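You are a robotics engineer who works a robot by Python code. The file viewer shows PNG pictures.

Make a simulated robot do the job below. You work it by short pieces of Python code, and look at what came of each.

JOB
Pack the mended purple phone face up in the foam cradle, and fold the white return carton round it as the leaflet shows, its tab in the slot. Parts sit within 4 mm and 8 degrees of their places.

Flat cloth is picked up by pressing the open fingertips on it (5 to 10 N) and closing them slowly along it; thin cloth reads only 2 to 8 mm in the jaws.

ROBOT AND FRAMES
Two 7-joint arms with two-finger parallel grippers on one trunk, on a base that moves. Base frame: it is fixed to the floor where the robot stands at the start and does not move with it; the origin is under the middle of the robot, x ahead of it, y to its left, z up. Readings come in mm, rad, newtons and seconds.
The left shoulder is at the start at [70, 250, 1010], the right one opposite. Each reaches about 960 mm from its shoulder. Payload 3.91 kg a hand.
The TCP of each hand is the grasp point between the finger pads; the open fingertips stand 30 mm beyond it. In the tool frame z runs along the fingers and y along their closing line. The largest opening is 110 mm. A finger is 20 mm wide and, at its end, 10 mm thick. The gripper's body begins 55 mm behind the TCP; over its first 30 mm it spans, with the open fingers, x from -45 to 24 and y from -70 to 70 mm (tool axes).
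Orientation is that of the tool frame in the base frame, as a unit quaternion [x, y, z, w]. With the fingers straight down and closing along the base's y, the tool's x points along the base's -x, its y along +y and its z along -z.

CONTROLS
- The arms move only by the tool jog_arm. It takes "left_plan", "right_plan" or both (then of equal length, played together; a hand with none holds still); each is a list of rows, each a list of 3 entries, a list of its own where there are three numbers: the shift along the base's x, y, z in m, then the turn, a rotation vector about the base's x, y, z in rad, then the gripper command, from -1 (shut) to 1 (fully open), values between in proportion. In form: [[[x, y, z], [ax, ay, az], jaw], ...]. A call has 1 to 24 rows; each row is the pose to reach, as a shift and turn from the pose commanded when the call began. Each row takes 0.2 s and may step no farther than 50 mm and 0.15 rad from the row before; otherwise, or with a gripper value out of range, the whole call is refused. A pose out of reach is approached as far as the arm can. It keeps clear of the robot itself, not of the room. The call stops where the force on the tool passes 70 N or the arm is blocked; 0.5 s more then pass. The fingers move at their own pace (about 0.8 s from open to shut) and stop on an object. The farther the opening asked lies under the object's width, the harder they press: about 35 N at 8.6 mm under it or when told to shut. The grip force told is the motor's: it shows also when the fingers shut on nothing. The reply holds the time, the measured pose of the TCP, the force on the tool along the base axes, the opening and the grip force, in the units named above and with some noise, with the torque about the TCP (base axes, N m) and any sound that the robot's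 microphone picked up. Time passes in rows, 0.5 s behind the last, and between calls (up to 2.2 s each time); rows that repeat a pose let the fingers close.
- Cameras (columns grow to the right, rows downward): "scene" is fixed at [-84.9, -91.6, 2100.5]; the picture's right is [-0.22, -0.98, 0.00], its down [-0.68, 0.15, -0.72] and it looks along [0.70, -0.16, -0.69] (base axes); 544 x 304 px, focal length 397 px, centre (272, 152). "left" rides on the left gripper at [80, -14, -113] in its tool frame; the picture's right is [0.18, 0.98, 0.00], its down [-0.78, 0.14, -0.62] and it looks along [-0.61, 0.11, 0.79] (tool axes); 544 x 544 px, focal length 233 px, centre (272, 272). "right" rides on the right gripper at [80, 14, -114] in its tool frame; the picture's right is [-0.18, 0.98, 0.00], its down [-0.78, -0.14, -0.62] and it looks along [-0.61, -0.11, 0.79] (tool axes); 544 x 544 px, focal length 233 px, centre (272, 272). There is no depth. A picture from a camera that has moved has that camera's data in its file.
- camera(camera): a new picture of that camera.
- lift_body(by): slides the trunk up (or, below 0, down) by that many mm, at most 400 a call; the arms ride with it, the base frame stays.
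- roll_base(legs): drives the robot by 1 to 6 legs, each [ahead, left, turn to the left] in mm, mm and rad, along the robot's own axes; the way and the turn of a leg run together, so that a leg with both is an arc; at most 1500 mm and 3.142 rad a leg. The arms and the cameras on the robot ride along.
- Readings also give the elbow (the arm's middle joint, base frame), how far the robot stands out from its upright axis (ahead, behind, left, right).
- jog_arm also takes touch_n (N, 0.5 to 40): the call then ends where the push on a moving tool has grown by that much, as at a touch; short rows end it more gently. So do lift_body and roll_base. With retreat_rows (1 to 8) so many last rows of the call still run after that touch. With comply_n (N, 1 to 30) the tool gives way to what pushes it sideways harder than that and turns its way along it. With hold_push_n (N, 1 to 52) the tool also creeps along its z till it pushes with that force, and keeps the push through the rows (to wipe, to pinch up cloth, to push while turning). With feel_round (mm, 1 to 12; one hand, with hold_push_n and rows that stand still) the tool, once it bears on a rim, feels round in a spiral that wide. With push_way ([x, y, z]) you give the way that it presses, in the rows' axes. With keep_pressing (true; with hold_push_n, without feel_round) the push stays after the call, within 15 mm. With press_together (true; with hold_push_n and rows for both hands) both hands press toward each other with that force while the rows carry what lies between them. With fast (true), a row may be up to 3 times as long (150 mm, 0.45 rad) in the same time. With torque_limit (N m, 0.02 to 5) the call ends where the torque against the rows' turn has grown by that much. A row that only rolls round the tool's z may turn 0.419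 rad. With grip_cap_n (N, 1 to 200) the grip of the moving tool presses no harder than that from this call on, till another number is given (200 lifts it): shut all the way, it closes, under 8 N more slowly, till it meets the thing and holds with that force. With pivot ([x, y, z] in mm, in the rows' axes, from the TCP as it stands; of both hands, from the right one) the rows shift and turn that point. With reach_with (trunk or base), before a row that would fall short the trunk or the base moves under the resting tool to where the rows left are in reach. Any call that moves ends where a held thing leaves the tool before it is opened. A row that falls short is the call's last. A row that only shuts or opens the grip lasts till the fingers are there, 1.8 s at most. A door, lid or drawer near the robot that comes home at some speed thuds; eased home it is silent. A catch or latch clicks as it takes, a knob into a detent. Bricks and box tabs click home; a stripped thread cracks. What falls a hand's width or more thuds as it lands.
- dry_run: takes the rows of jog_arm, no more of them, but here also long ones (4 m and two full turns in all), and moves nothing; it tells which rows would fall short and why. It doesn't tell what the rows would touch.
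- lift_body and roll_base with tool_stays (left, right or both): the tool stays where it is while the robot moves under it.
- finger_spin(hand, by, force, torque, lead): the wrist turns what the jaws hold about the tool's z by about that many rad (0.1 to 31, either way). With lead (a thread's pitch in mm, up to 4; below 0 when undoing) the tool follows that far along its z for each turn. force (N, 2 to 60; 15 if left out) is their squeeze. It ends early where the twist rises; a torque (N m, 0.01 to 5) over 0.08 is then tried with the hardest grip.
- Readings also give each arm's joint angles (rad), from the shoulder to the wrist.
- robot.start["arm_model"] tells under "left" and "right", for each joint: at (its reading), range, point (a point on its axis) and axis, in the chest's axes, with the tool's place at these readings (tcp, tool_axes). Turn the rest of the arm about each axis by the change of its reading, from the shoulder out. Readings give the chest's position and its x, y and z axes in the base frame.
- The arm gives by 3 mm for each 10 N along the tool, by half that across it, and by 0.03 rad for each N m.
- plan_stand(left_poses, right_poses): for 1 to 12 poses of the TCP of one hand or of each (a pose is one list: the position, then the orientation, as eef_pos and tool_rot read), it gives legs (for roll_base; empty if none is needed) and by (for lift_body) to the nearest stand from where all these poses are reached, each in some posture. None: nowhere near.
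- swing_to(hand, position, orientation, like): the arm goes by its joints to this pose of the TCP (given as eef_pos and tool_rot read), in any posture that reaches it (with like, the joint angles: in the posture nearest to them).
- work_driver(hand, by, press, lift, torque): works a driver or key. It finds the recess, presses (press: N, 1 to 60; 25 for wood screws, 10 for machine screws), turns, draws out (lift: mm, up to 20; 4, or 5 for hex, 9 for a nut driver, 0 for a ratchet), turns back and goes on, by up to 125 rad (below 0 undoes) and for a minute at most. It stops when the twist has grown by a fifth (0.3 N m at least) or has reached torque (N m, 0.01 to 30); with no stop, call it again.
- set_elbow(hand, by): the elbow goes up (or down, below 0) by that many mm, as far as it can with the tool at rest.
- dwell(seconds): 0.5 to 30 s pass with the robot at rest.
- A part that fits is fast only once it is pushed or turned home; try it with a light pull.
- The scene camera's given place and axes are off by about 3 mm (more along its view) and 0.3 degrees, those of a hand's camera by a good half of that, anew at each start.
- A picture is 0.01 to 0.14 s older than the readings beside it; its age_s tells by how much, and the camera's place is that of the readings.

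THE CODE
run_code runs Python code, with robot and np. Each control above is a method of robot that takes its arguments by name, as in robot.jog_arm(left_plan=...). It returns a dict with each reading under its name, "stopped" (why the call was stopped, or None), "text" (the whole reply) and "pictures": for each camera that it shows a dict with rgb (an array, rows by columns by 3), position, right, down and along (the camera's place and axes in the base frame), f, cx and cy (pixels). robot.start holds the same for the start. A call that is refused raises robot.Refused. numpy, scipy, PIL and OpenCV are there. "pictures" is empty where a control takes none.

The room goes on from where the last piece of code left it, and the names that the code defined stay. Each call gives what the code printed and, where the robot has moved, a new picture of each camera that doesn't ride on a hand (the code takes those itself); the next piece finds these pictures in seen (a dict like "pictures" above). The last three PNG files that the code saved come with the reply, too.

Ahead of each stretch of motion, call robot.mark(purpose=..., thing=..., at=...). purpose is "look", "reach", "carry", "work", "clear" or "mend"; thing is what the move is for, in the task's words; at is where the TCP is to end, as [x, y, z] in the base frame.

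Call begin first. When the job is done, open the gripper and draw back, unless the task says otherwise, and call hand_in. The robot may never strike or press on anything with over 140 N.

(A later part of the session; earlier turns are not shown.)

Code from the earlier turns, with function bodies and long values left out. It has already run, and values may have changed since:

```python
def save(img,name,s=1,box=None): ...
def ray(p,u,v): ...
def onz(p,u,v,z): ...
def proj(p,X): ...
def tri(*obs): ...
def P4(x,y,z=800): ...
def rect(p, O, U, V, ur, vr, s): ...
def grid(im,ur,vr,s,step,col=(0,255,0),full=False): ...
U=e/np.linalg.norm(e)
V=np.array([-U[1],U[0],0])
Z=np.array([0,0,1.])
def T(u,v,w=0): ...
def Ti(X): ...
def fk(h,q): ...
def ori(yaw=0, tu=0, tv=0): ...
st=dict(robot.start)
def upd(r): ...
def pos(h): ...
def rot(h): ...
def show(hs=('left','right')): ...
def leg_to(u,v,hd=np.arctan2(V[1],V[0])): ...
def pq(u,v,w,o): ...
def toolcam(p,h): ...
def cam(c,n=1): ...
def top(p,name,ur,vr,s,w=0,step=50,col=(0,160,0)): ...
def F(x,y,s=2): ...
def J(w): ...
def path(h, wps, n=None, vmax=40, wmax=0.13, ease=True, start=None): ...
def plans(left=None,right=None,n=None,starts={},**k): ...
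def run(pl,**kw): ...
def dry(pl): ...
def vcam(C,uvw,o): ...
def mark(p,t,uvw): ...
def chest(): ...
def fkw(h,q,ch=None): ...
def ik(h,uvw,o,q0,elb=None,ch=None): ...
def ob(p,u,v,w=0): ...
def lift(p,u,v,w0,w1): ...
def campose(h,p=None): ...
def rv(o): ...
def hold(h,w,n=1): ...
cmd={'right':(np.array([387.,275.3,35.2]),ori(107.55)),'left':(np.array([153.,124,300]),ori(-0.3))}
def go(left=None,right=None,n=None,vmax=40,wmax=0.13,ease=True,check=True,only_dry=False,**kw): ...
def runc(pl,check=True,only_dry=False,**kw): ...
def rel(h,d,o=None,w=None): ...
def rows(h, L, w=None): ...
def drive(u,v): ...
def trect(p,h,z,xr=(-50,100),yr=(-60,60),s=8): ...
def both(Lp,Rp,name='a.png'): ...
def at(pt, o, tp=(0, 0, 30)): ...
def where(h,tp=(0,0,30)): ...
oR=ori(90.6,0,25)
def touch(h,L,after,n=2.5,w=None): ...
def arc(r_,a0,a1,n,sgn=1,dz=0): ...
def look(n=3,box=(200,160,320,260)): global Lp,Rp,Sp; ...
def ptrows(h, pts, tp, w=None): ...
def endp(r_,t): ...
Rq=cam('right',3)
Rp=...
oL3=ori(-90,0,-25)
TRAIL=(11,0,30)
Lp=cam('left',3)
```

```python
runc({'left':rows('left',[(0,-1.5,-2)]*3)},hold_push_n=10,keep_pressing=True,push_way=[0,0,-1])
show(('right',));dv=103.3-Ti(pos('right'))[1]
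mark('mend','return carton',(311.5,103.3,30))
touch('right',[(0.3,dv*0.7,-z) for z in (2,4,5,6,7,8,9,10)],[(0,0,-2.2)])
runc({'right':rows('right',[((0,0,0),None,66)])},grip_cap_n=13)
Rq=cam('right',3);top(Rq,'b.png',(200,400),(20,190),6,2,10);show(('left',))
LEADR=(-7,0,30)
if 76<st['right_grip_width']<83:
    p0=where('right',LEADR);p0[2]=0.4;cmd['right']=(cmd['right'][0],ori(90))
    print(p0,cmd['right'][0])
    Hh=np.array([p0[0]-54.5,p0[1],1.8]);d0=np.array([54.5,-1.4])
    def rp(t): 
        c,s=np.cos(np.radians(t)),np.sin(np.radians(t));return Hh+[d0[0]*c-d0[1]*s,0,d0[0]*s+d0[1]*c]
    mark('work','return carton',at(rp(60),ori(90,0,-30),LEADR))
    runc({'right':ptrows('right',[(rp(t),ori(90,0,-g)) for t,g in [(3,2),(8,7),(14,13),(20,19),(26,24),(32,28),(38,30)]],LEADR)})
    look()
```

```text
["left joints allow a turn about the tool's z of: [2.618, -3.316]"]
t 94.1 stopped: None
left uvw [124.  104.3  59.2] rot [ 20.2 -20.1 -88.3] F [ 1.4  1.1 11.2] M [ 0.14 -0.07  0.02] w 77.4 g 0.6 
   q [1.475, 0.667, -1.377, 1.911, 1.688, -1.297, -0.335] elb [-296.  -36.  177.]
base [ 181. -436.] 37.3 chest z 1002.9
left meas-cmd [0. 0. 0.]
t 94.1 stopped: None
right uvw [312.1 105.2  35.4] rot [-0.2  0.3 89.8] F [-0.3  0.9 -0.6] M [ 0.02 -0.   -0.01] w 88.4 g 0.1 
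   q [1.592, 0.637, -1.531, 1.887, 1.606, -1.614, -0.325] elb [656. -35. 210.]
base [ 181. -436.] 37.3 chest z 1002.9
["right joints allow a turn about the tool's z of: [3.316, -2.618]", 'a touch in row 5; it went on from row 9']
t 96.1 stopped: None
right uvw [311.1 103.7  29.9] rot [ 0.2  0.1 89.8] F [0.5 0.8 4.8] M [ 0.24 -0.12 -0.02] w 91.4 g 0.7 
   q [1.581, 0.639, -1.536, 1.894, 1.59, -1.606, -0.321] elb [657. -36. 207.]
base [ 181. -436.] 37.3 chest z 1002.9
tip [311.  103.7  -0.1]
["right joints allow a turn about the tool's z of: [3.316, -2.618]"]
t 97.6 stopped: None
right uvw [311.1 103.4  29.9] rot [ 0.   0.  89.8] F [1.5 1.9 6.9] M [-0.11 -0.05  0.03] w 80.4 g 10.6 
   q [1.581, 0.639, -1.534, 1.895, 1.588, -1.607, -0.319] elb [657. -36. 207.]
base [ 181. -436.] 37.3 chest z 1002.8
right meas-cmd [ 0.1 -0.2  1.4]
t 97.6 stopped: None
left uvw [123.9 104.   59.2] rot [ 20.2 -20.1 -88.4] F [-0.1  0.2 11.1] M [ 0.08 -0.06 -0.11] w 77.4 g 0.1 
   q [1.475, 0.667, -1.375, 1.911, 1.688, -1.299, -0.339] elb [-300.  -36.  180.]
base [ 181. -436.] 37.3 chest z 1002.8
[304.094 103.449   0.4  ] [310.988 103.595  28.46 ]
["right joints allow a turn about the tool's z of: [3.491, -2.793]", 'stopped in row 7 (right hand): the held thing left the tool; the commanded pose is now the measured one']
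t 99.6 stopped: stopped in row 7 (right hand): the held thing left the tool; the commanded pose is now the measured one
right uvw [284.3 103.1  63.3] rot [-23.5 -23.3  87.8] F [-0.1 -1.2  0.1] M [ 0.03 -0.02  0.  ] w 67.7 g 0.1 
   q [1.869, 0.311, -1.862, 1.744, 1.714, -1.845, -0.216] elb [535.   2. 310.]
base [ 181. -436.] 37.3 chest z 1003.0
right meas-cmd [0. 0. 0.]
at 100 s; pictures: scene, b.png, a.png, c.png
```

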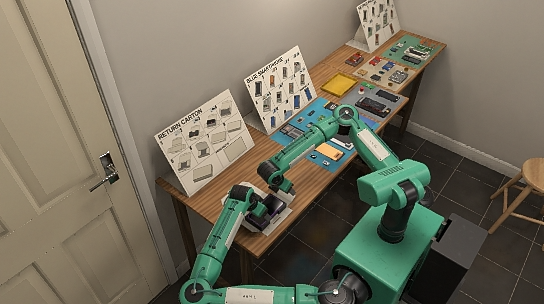

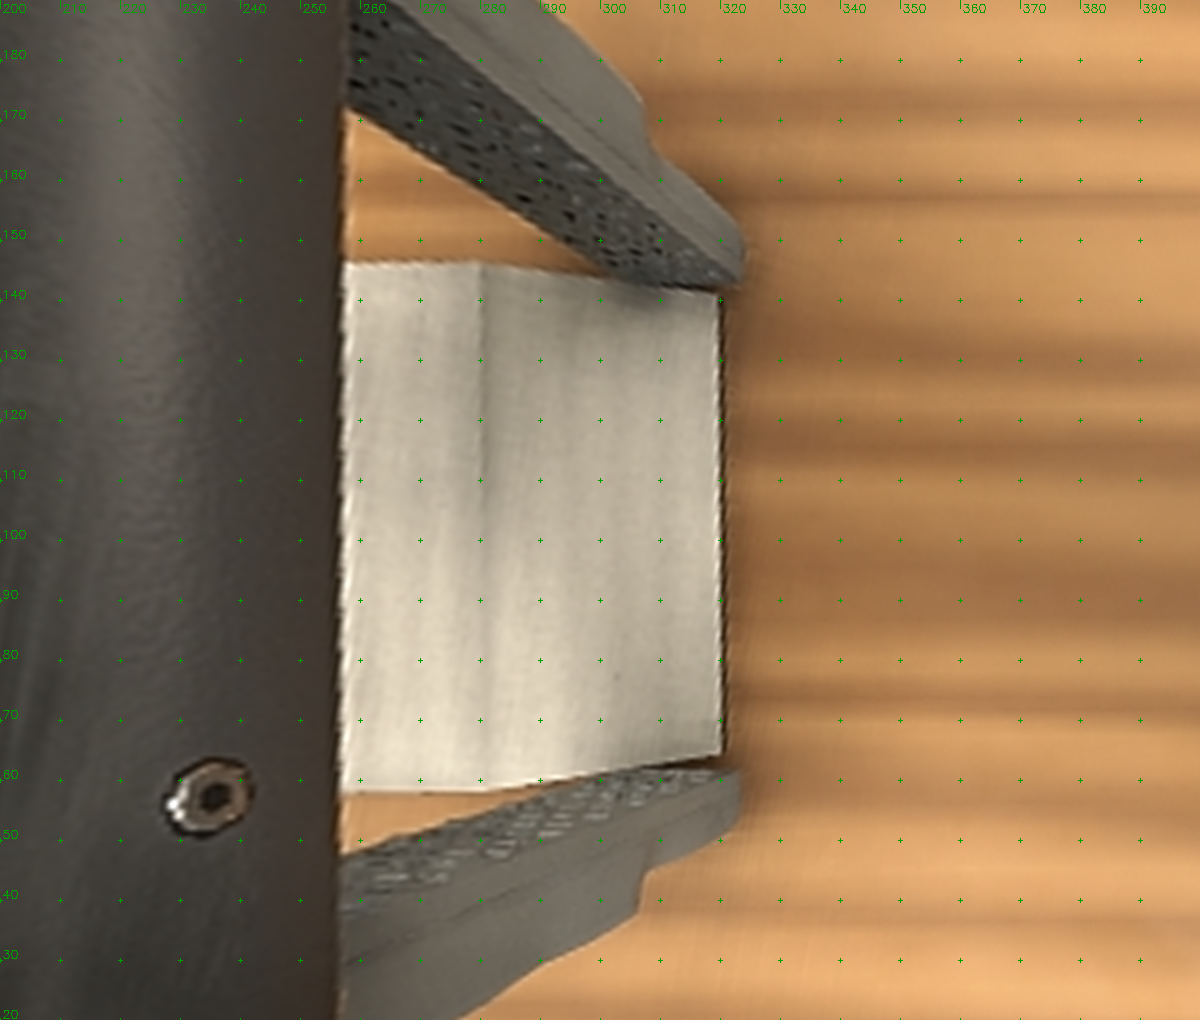

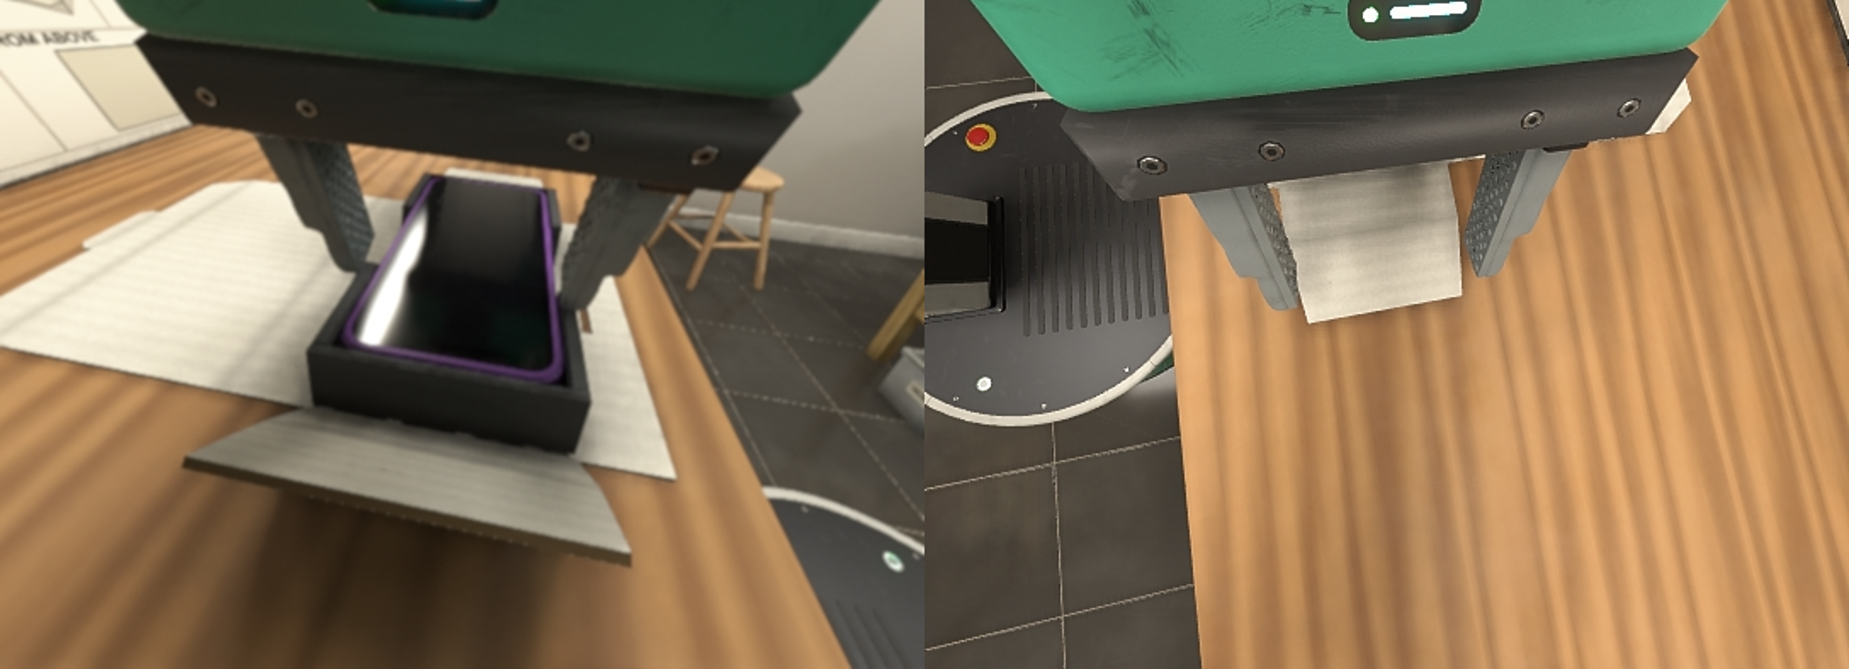

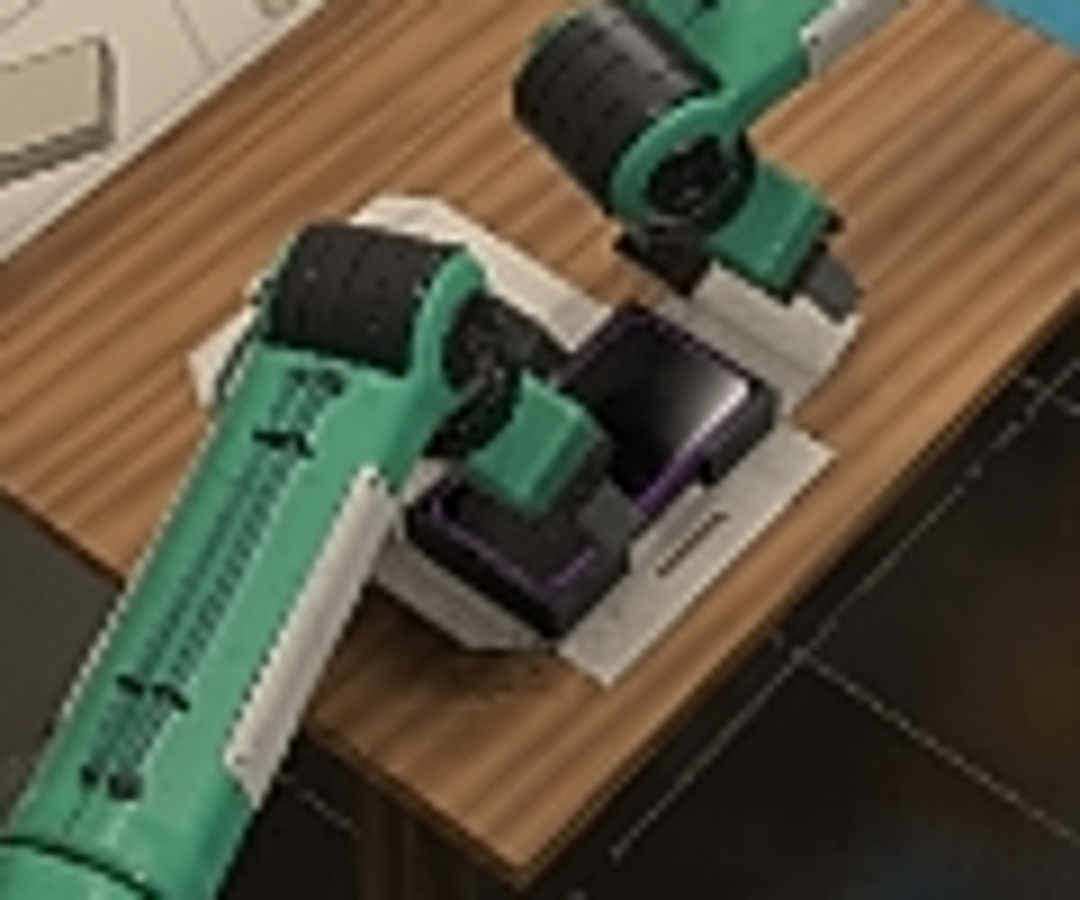

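```python
top(Rp,'b.png',(200,400),(20,190),6,2,10);print(Ti(Rp['position']),Ti(Lp['position']))
def side(p,name,u0,vr,wr,s,step=10):   # plane U=u0, columns along V
    save(grid(rect(p,T(u0,0,0),V,Z,vr,wr,s),vr,wr,s,step,(0,200,0)),name)
def front(p,name,v0,ur,wr,s,step=10):
    save(grid(rect(p,T(0,v0,0),U,Z,ur,wr,s),ur,wr,s,step,(0,200,0)),name)
side(Lp,'a.png',318,(30,180),(-30,40),6)
```

```text
[297.701  88.635 202.8  ] [  3.158  89.77  126.1  ]
at 100 s; pictures: b.png, a.png
```

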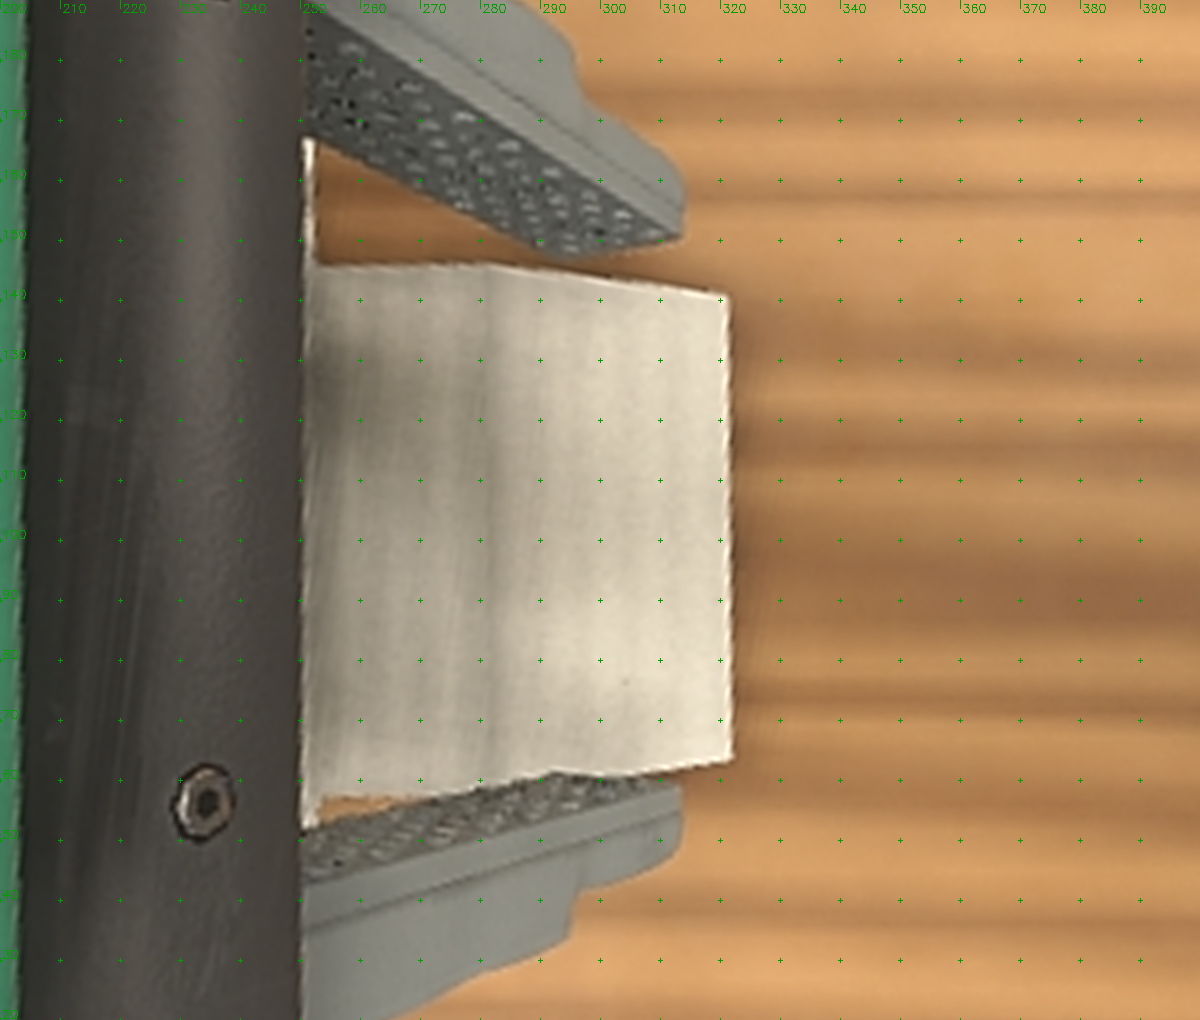

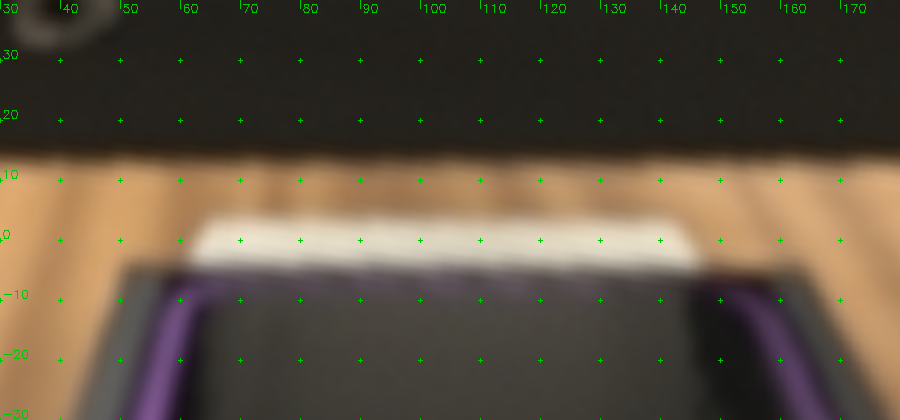

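```python
mark('mend','return carton',at((325,102.6,1),ori(90),LEADR))
cmd['right']=(cmd['right'][0],ori(90,0,-30))
go(right=[(at((322,102.8,18),ori(90,0,-8),LEADR),ori(90,0,-8),36),(at((326.5,103,5),ori(90),LEADR),ori(90),30)],vmax=14,wmax=0.1,grip_cap_n=20)
touch('right',[(0,0,-z) for z in (1.5,3,4,5,6,7,8,9,10)],[(0,0,0.4)])
Rp=cam('right',3);top(Rp,'b.png',(230,370),(40,170),8,4,10);print(Ti(Rp['position']),where('right',LEADR))
```

```text
["right joints allow a turn about the tool's z of: [3.316, -2.618]"]
t 102.0 stopped: None
right uvw [334.7 102.   34.7] rot [-0.1  0.  90. ] F [-0.4 -0.8 -0.1] M [-0.02  0.02 -0.02] w 29.8 g 0.1 
   q [1.787, 0.679, -1.777, 1.913, 1.705, -1.45, -0.37] elb [668. -53. 271.]
base [ 181. -436.] 37.3 chest z 1002.8
right meas-cmd [ 1.2 -1.  -0.3]
["right joints allow a turn about the tool's z of: [3.316, -2.618]", 'a touch in row 6; it went on from row 10']
t 104.0 stopped: None
right uvw [334.3 104.8  29.5] rot [-0.1  0.  90. ] F [-0.4  0.2 -0.4] M [ 0.02 -0.   -0.01] w 29.8 g 0.2 
   q [1.778, 0.679, -1.778, 1.913, 1.696, -1.445, -0.368] elb [669. -52. 267.]
base [ 181. -436.] 37.3 chest z 1002.8
tip [334.3 104.7  -0.5]
[414.272  88.238 144.8  ] [327.327 104.729  -0.506]
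at 104 s; pictures: scene, b.png
```

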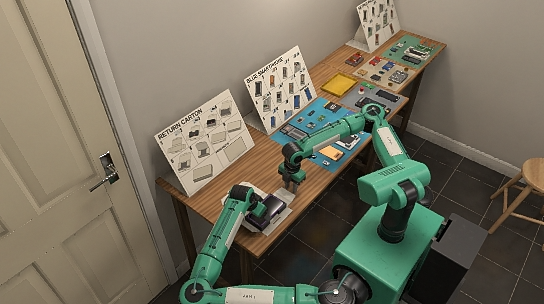

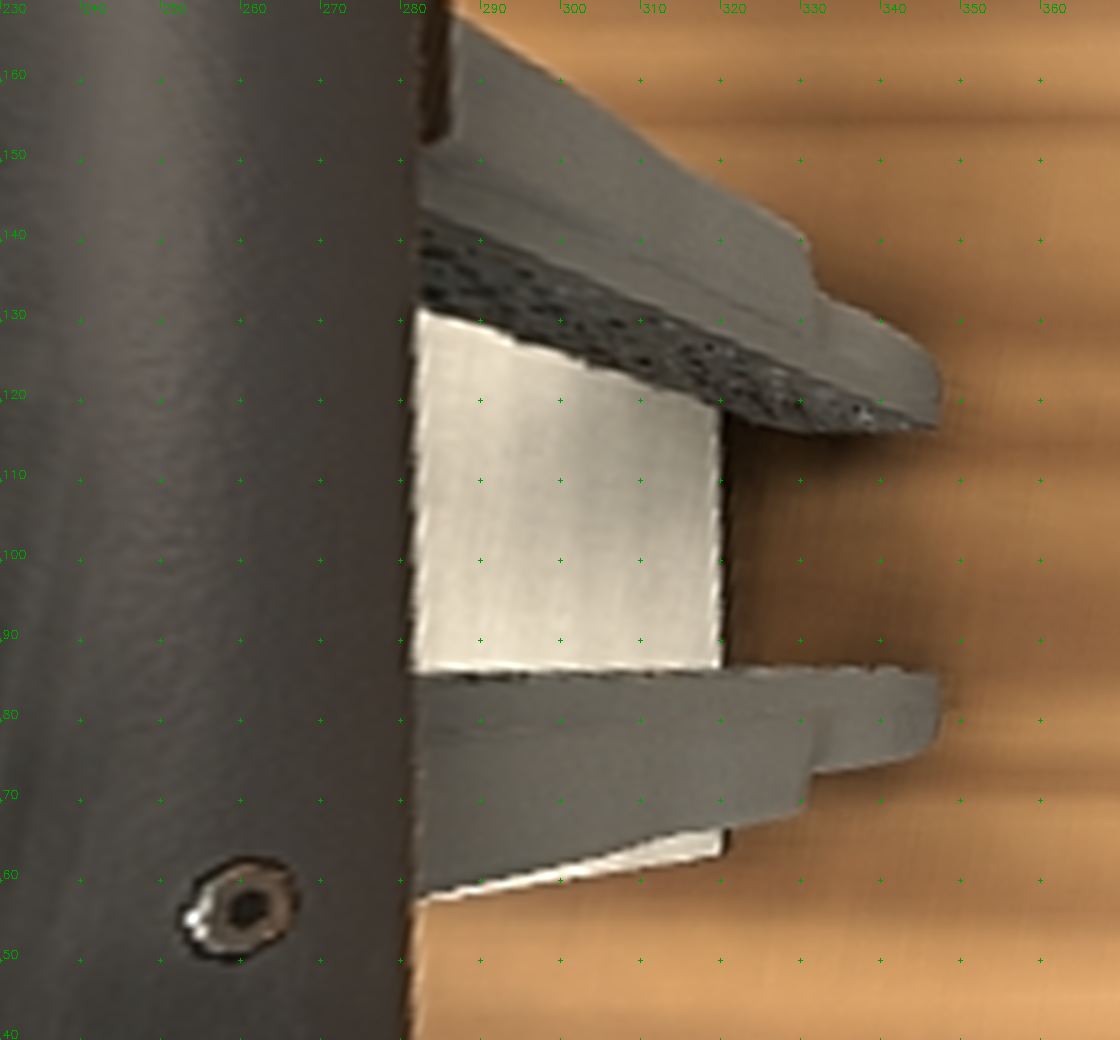

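```python
mark('work','return carton',(294,103,74))
A=[(-0.8,0,0.2),(-2,0,5.8),(-4.1,0,13.6),(-7.7,0,22.1),(-12.6,0,29.8),(-18.7,0,36.5),(-25.7,0,41.8),(-34.7,0,44)]
touch('right',[(-x,0,0.25) for x in (1.5,3,4,5,6,7,8,9)],A,n=2.5)
look();show(('left',));print(where('right',LEADR))
```

```text
["right joints allow a turn about the tool's z of: [3.665, -2.618]", 'a touch in row 4; it went on from row 9']
t 107.2 stopped: None
right uvw [296.8 103.4  73.6] rot [-0.1  0.  90. ] F [1.3 0.  0.7] M [0.   0.   0.01] w 29.8 g 0.1 
   q [1.822, 0.592, -1.716, 1.868, 1.768, -1.508, -0.323] elb [640. -36. 286.]
base [ 181. -436.] 37.3 chest z 1002.8
tip [296.8 103.4  43.6]
t 107.2 stopped: None
left uvw [123.8 103.8  59.2] rot [ 20.2 -20.1 -88.4] F [0.  1.  9.9] M [ 0.05 -0.03 -0.02] w 77.4 g 0.5 
   q [1.475, 0.667, -1.375, 1.913, 1.688, -1.299, -0.337] elb [-297.  -37.  179.]
base [ 181. -436.] 37.3 chest z 1002.8
[289.798 103.365  43.594]
at 107 s; pictures: scene, a.png, c.png
```

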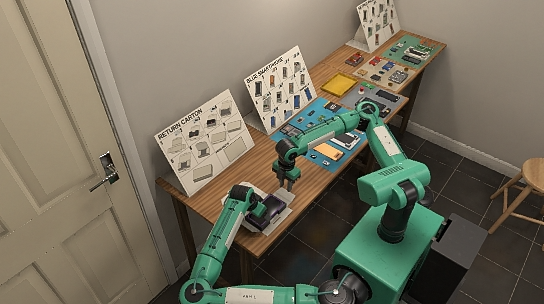

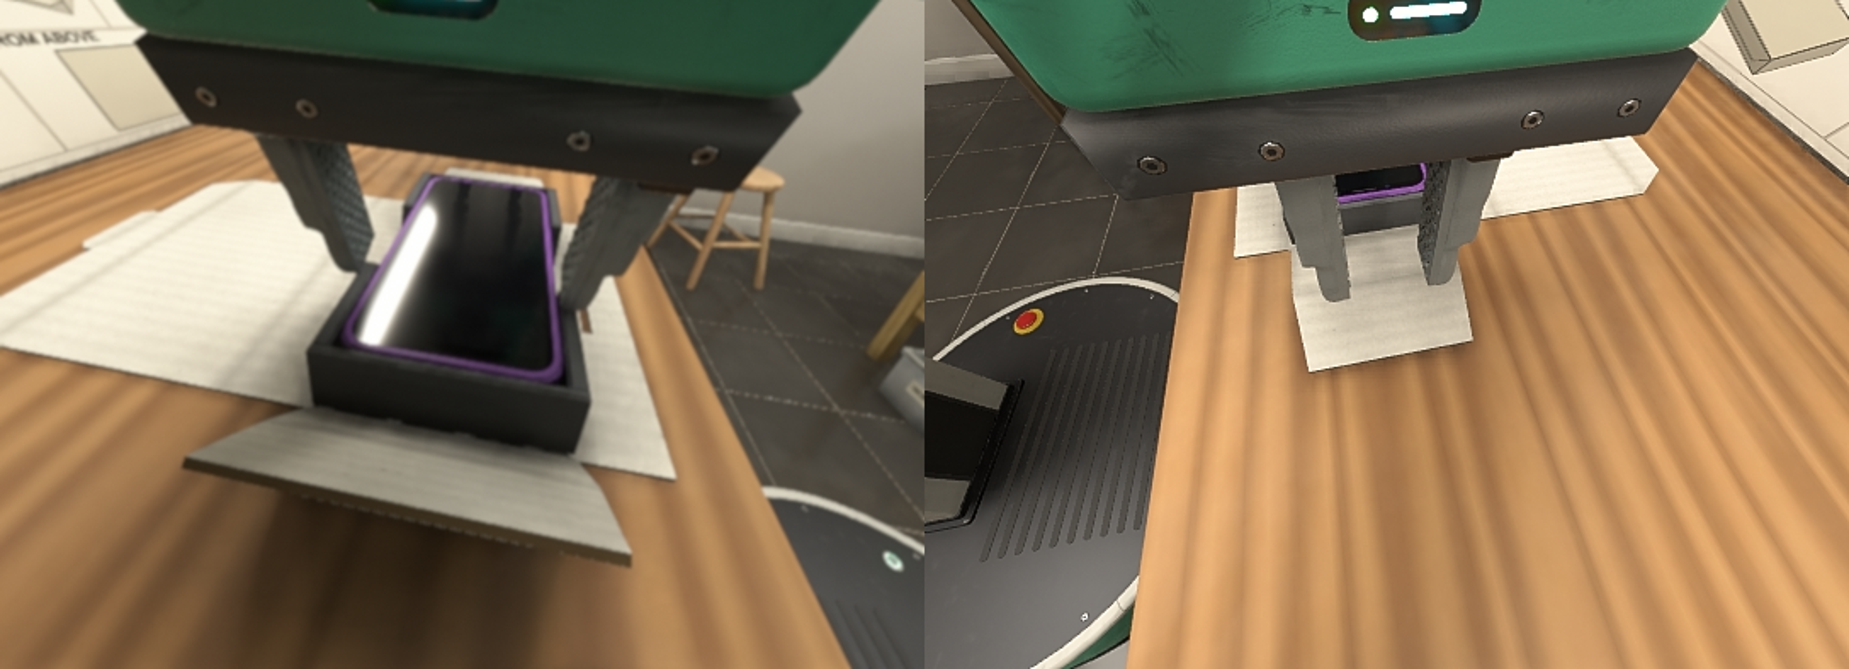

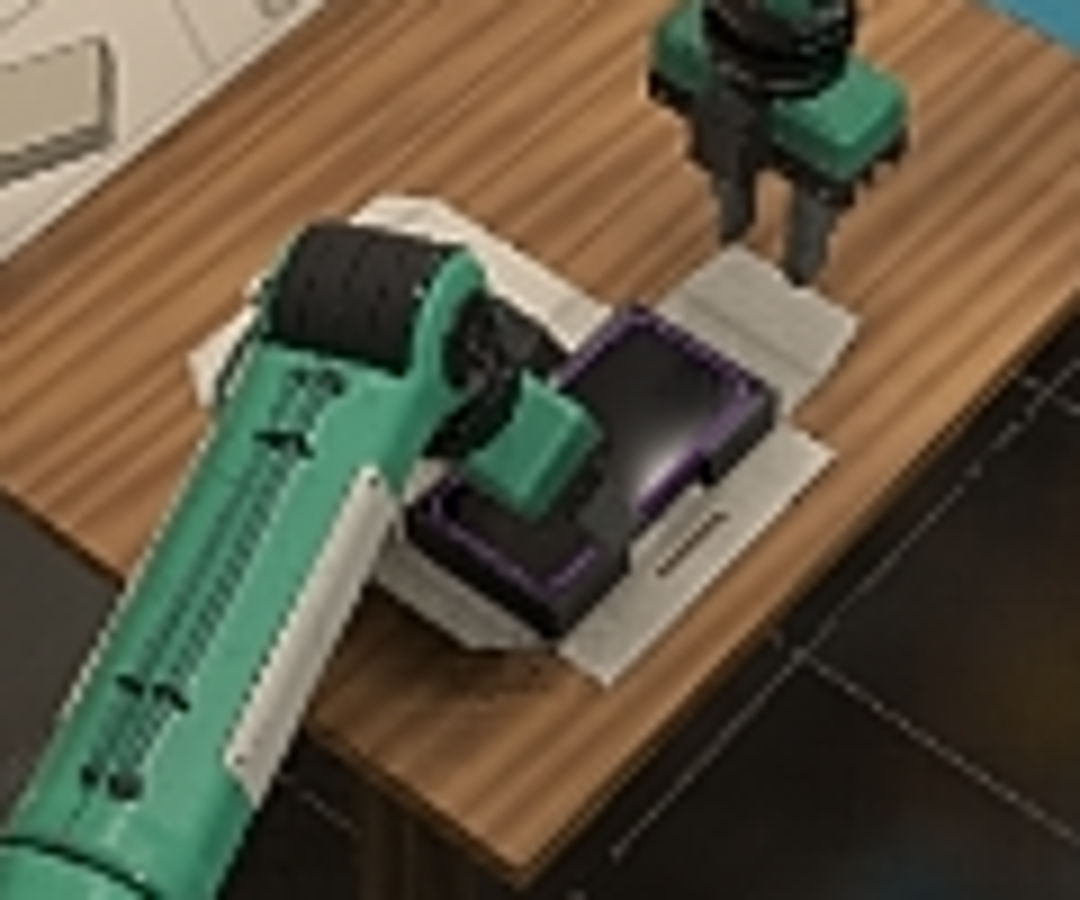

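```python
mark('mend','return carton',(332,103,30.5))
go(right=[((332,103,48),None,None),((335.5,103,33.5),None,None)],vmax=16)
touch('right',[(0,0,-z) for z in (1.5,3,4,5,6,7,8)],[(0,0,0.7)])
r=runc({'right':rows('right',[(-1.5,0,0),(-3,0,0),(-3,0,0),(-3,0,0)])},hold_push_n=5,push_way=[float(x) for x in -U])
Rp=cam('right',3);top(Rp,'b.png',(230,370),(40,170),8,6,10);show(('left',))
```

```text
["right joints allow a turn about the tool's z of: [3.316, -2.618]"]
t 108.5 stopped: None
right uvw [335.2 104.8  33.8] rot [-0.1  0.  90. ] F [ 0.1  0.  -0.6] M [0.01 0.01 0.02] w 29.8 g 0.1 
   q [1.775, 0.681, -1.766, 1.911, 1.698, -1.457, -0.37] elb [668. -51. 265.]
base [ 181. -436.] 37.3 chest z 1002.7
right meas-cmd [-0.3  1.8  0.3]
["right joints allow a turn about the tool's z of: [3.316, -2.618]", 'a touch in row 6; it went on from row 8']
t 110.6 stopped: None
right uvw [335.5 102.9  31. ] rot [-0.1  0.  90. ] F [-0.1 -0.3  0. ] M [ 0.02 -0.    0.  ] w 29.8 g 0.0 
   q [1.77, 0.682, -1.768, 1.913, 1.691, -1.452, -0.37] elb [671. -49. 263.]
base [ 181. -436.] 37.3 chest z 1002.7
tip [335.5 102.8   1. ]
["right joints allow a turn about the tool's z of: [3.316, -2.618]"]
t 111.6 stopped: None
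right uvw [329.1 104.3  30.4] rot [-0.1  0.  90. ] F [ 1.4 -1.3 -0.2] M [-0.03 -0.04  0.03] w 29.9 g 1.0 
   q [1.766, 0.665, -1.765, 1.908, 1.693, -1.454, -0.36] elb [667. -46. 265.]
base [ 181. -436.] 37.3 chest z 1002.7
right meas-cmd [0. 0. 0.]
t 111.6 stopped: None
left uvw [123.9 103.7  59.2] rot [ 20.1 -20.  -88.4] F [-0.6  2.6 10.1] M [ 0.1  -0.   -0.03] w 77.4 g 0.4 
   q [1.475, 0.667, -1.375, 1.913, 1.688, -1.299, -0.337] elb [-297.  -37.  179.]
base [ 181. -436.] 37.3 chest z 1002.7
at 112 s; pictures: scene, b.png
```

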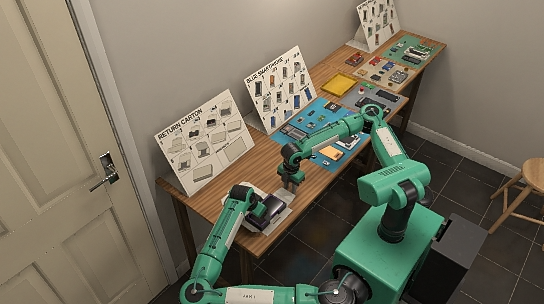

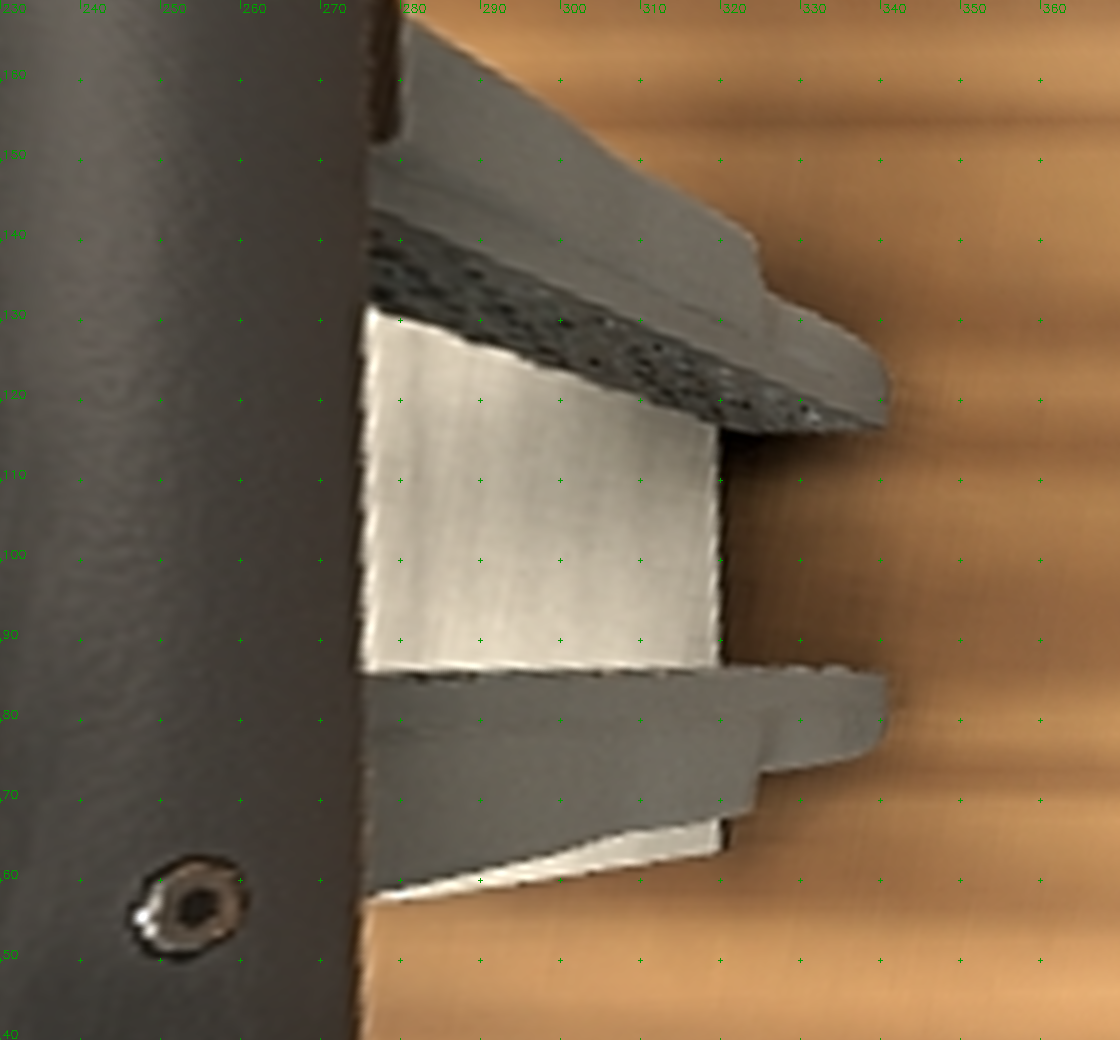

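```python
mark('work','return carton',(294,103,74))
A=[(-0.8,0,0),(-1,0,0.5)]+[np.array(a)+[-1,0,0.5] for a in arc(68,4,28,7,-1)]
r=runc({'right':rows('right',A)},hold_push_n=4,push_way=[float(x) for x in -U])
look();show(('left',));print(where('right',LEADR));top(Rp,'b.png',(200,370),(20,190),6,2,10)
```

```text
["right joints allow a turn about the tool's z of: [3.665, -2.618]"]
t 113.8 stopped: None
right uvw [322.  103.7  58. ] rot [-0.1  0.  90.1] F [1.9 0.2 0.4] M [-0.01 -0.05  0.01] w 29.7 g 0.3 
   q [1.799, 0.653, -1.73, 1.897, 1.735, -1.496, -0.354] elb [664. -47. 275.]
base [ 181. -436.] 37.3 chest z 1002.7
right meas-cmd [0. 0. 0.]
t 113.8 stopped: None
left uvw [124.5 104.3  58.6] rot [ 20.2 -20.1 -88.3] F [-0.6  1.1 10.5] M [ 0.11 -0.04 -0.04] w 77.4 g 0.5 
   q [1.475, 0.667, -1.375, 1.913, 1.688, -1.299, -0.337] elb [-297.  -37.  179.]
base [ 181. -436.] 37.3 chest z 1002.7
[315.066 103.604  27.994]
at 114 s; pictures: scene, a.png, c.png, b.png
```

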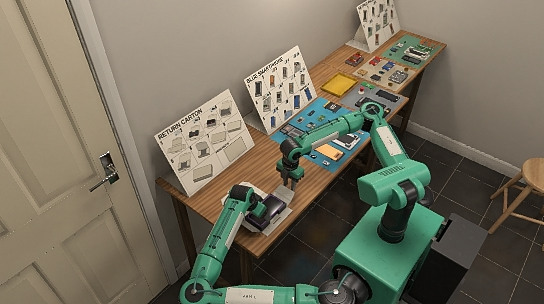

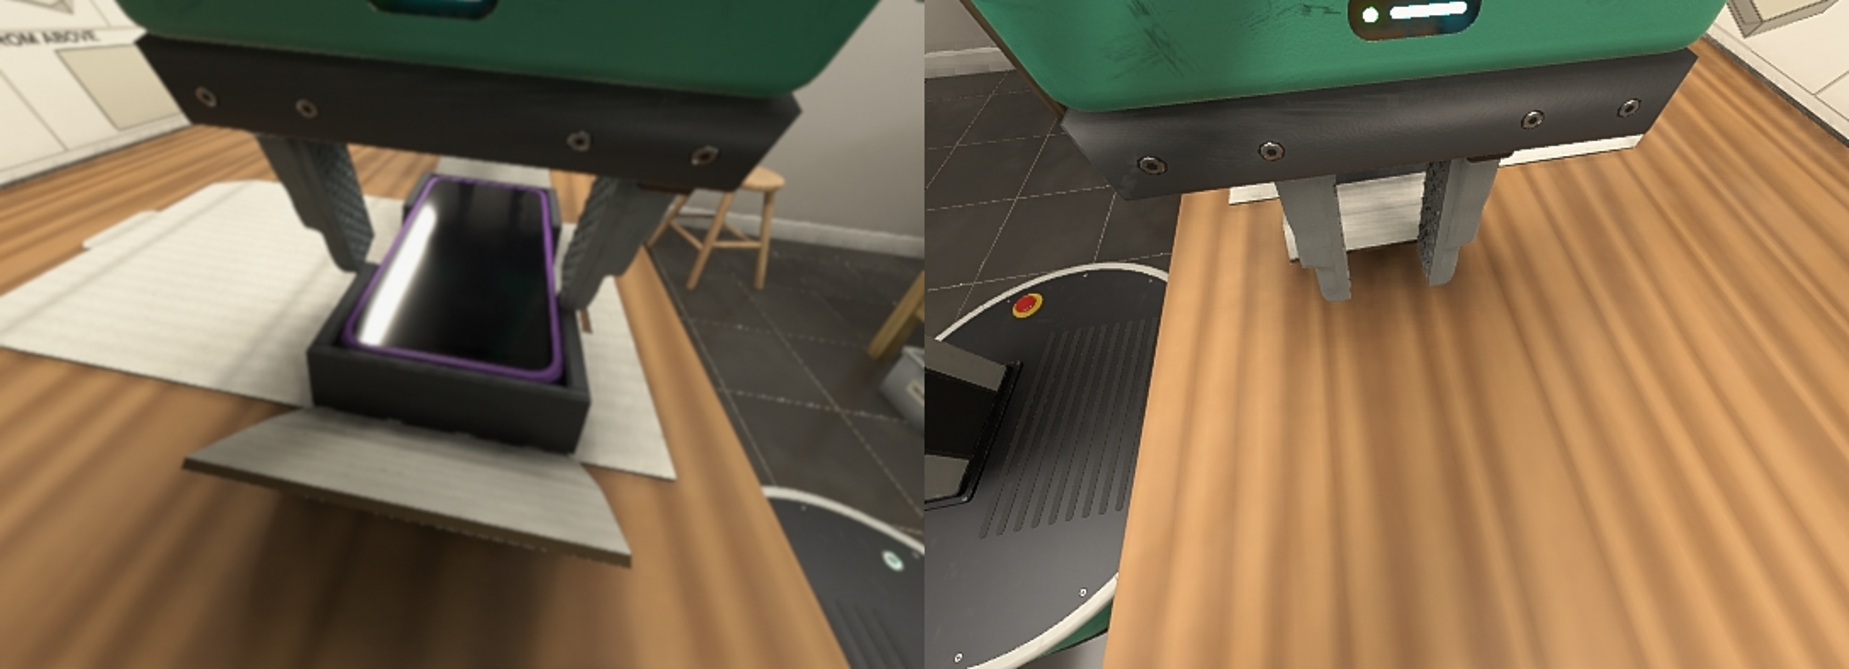

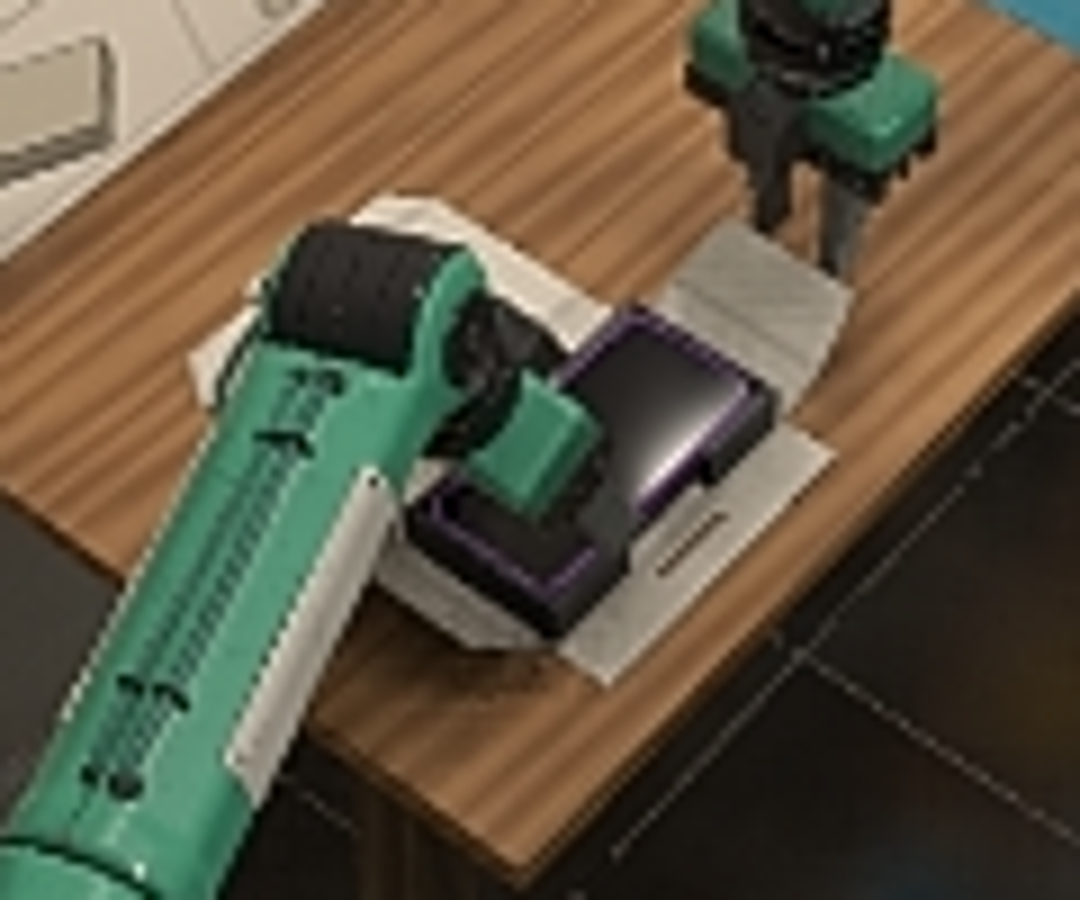

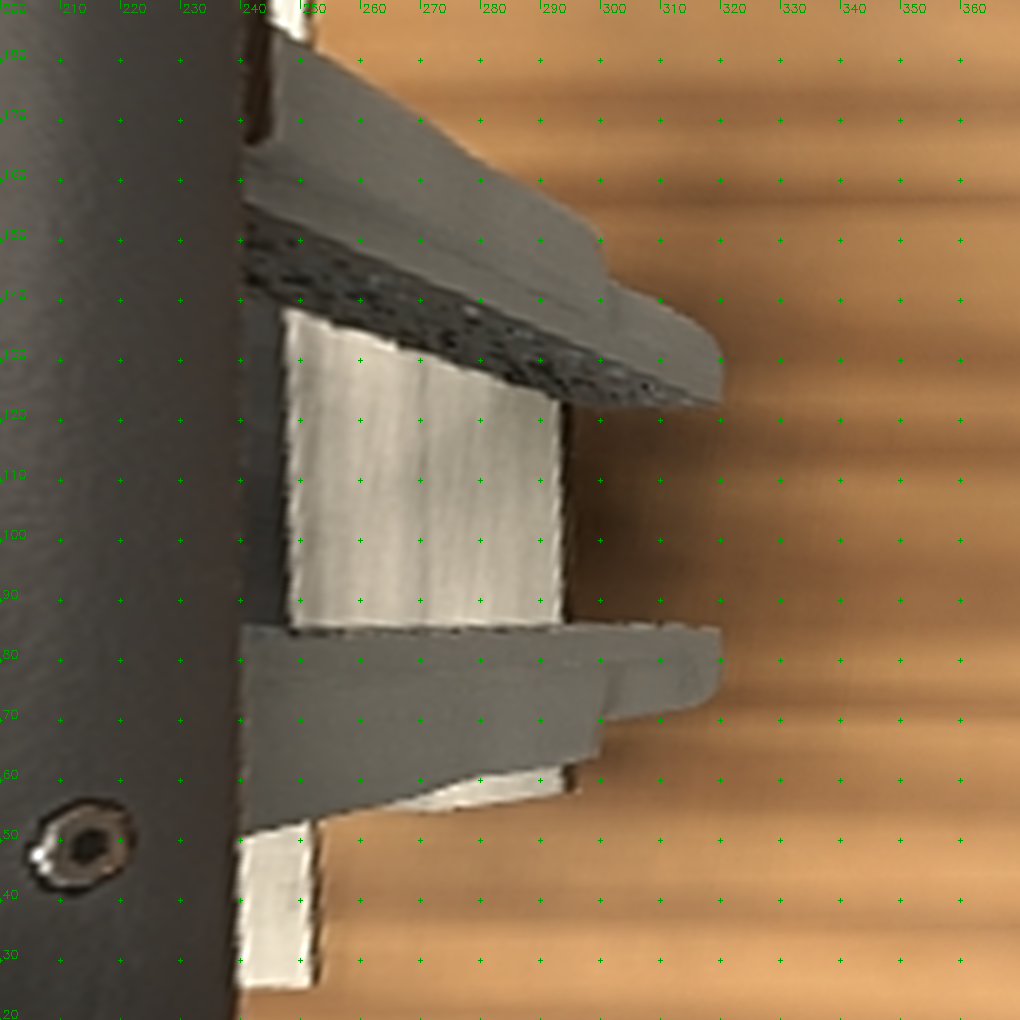

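```python
LEADR=(-8.5,0,30)
cmd['right']=(np.array([321.7,103.6,58.]),ori(90))
mark('work','return carton',at((250,103,36),ori(90),LEADR))
runc({'right':ptrows('right',[(310,103.5,31),(305,103.5,35),(298,103.3,39),(289,103.2,41),(278,103,40),(266,103,38),(256,103,36),(250.5,103,35)],LEADR)})
look();show(('left',));print(where('right',LEADR));top(Rp,'b.png',(100,340),(0,200),5,2,10)
```

```text
["right joints allow a turn about the tool's z of: [3.316, -2.618]"]
t 115.9 stopped: None
right uvw [258.8 103.4  66.2] rot [-0.1  0.2 90. ] F [ 0.2 -0.9  0.3] M [ 0.02 -0.01 -0.02] w 29.6 g 0.1 
   q [1.801, 0.503, -1.712, 1.834, 1.758, -1.492, -0.267] elb [611. -18. 283.]
base [ 181. -436.] 37.3 chest z 1003.1
right meas-cmd [-0.2  0.4  1.2]
t 115.9 stopped: None
left uvw [124.5 104.3  58.6] rot [ 20.2 -20.1 -88.3] F [-0.3  1.  10.6] M [ 0.1  -0.08 -0.05] w 77.4 g 0.9 
   q [1.475, 0.667, -1.375, 1.913, 1.688, -1.299, -0.337] elb [-297.  -37.  179.]
base [ 181. -436.] 37.3 chest z 1003.1
[250.259 103.344  36.208]
at 116 s; pictures: scene, a.png, c.png, b.png
```

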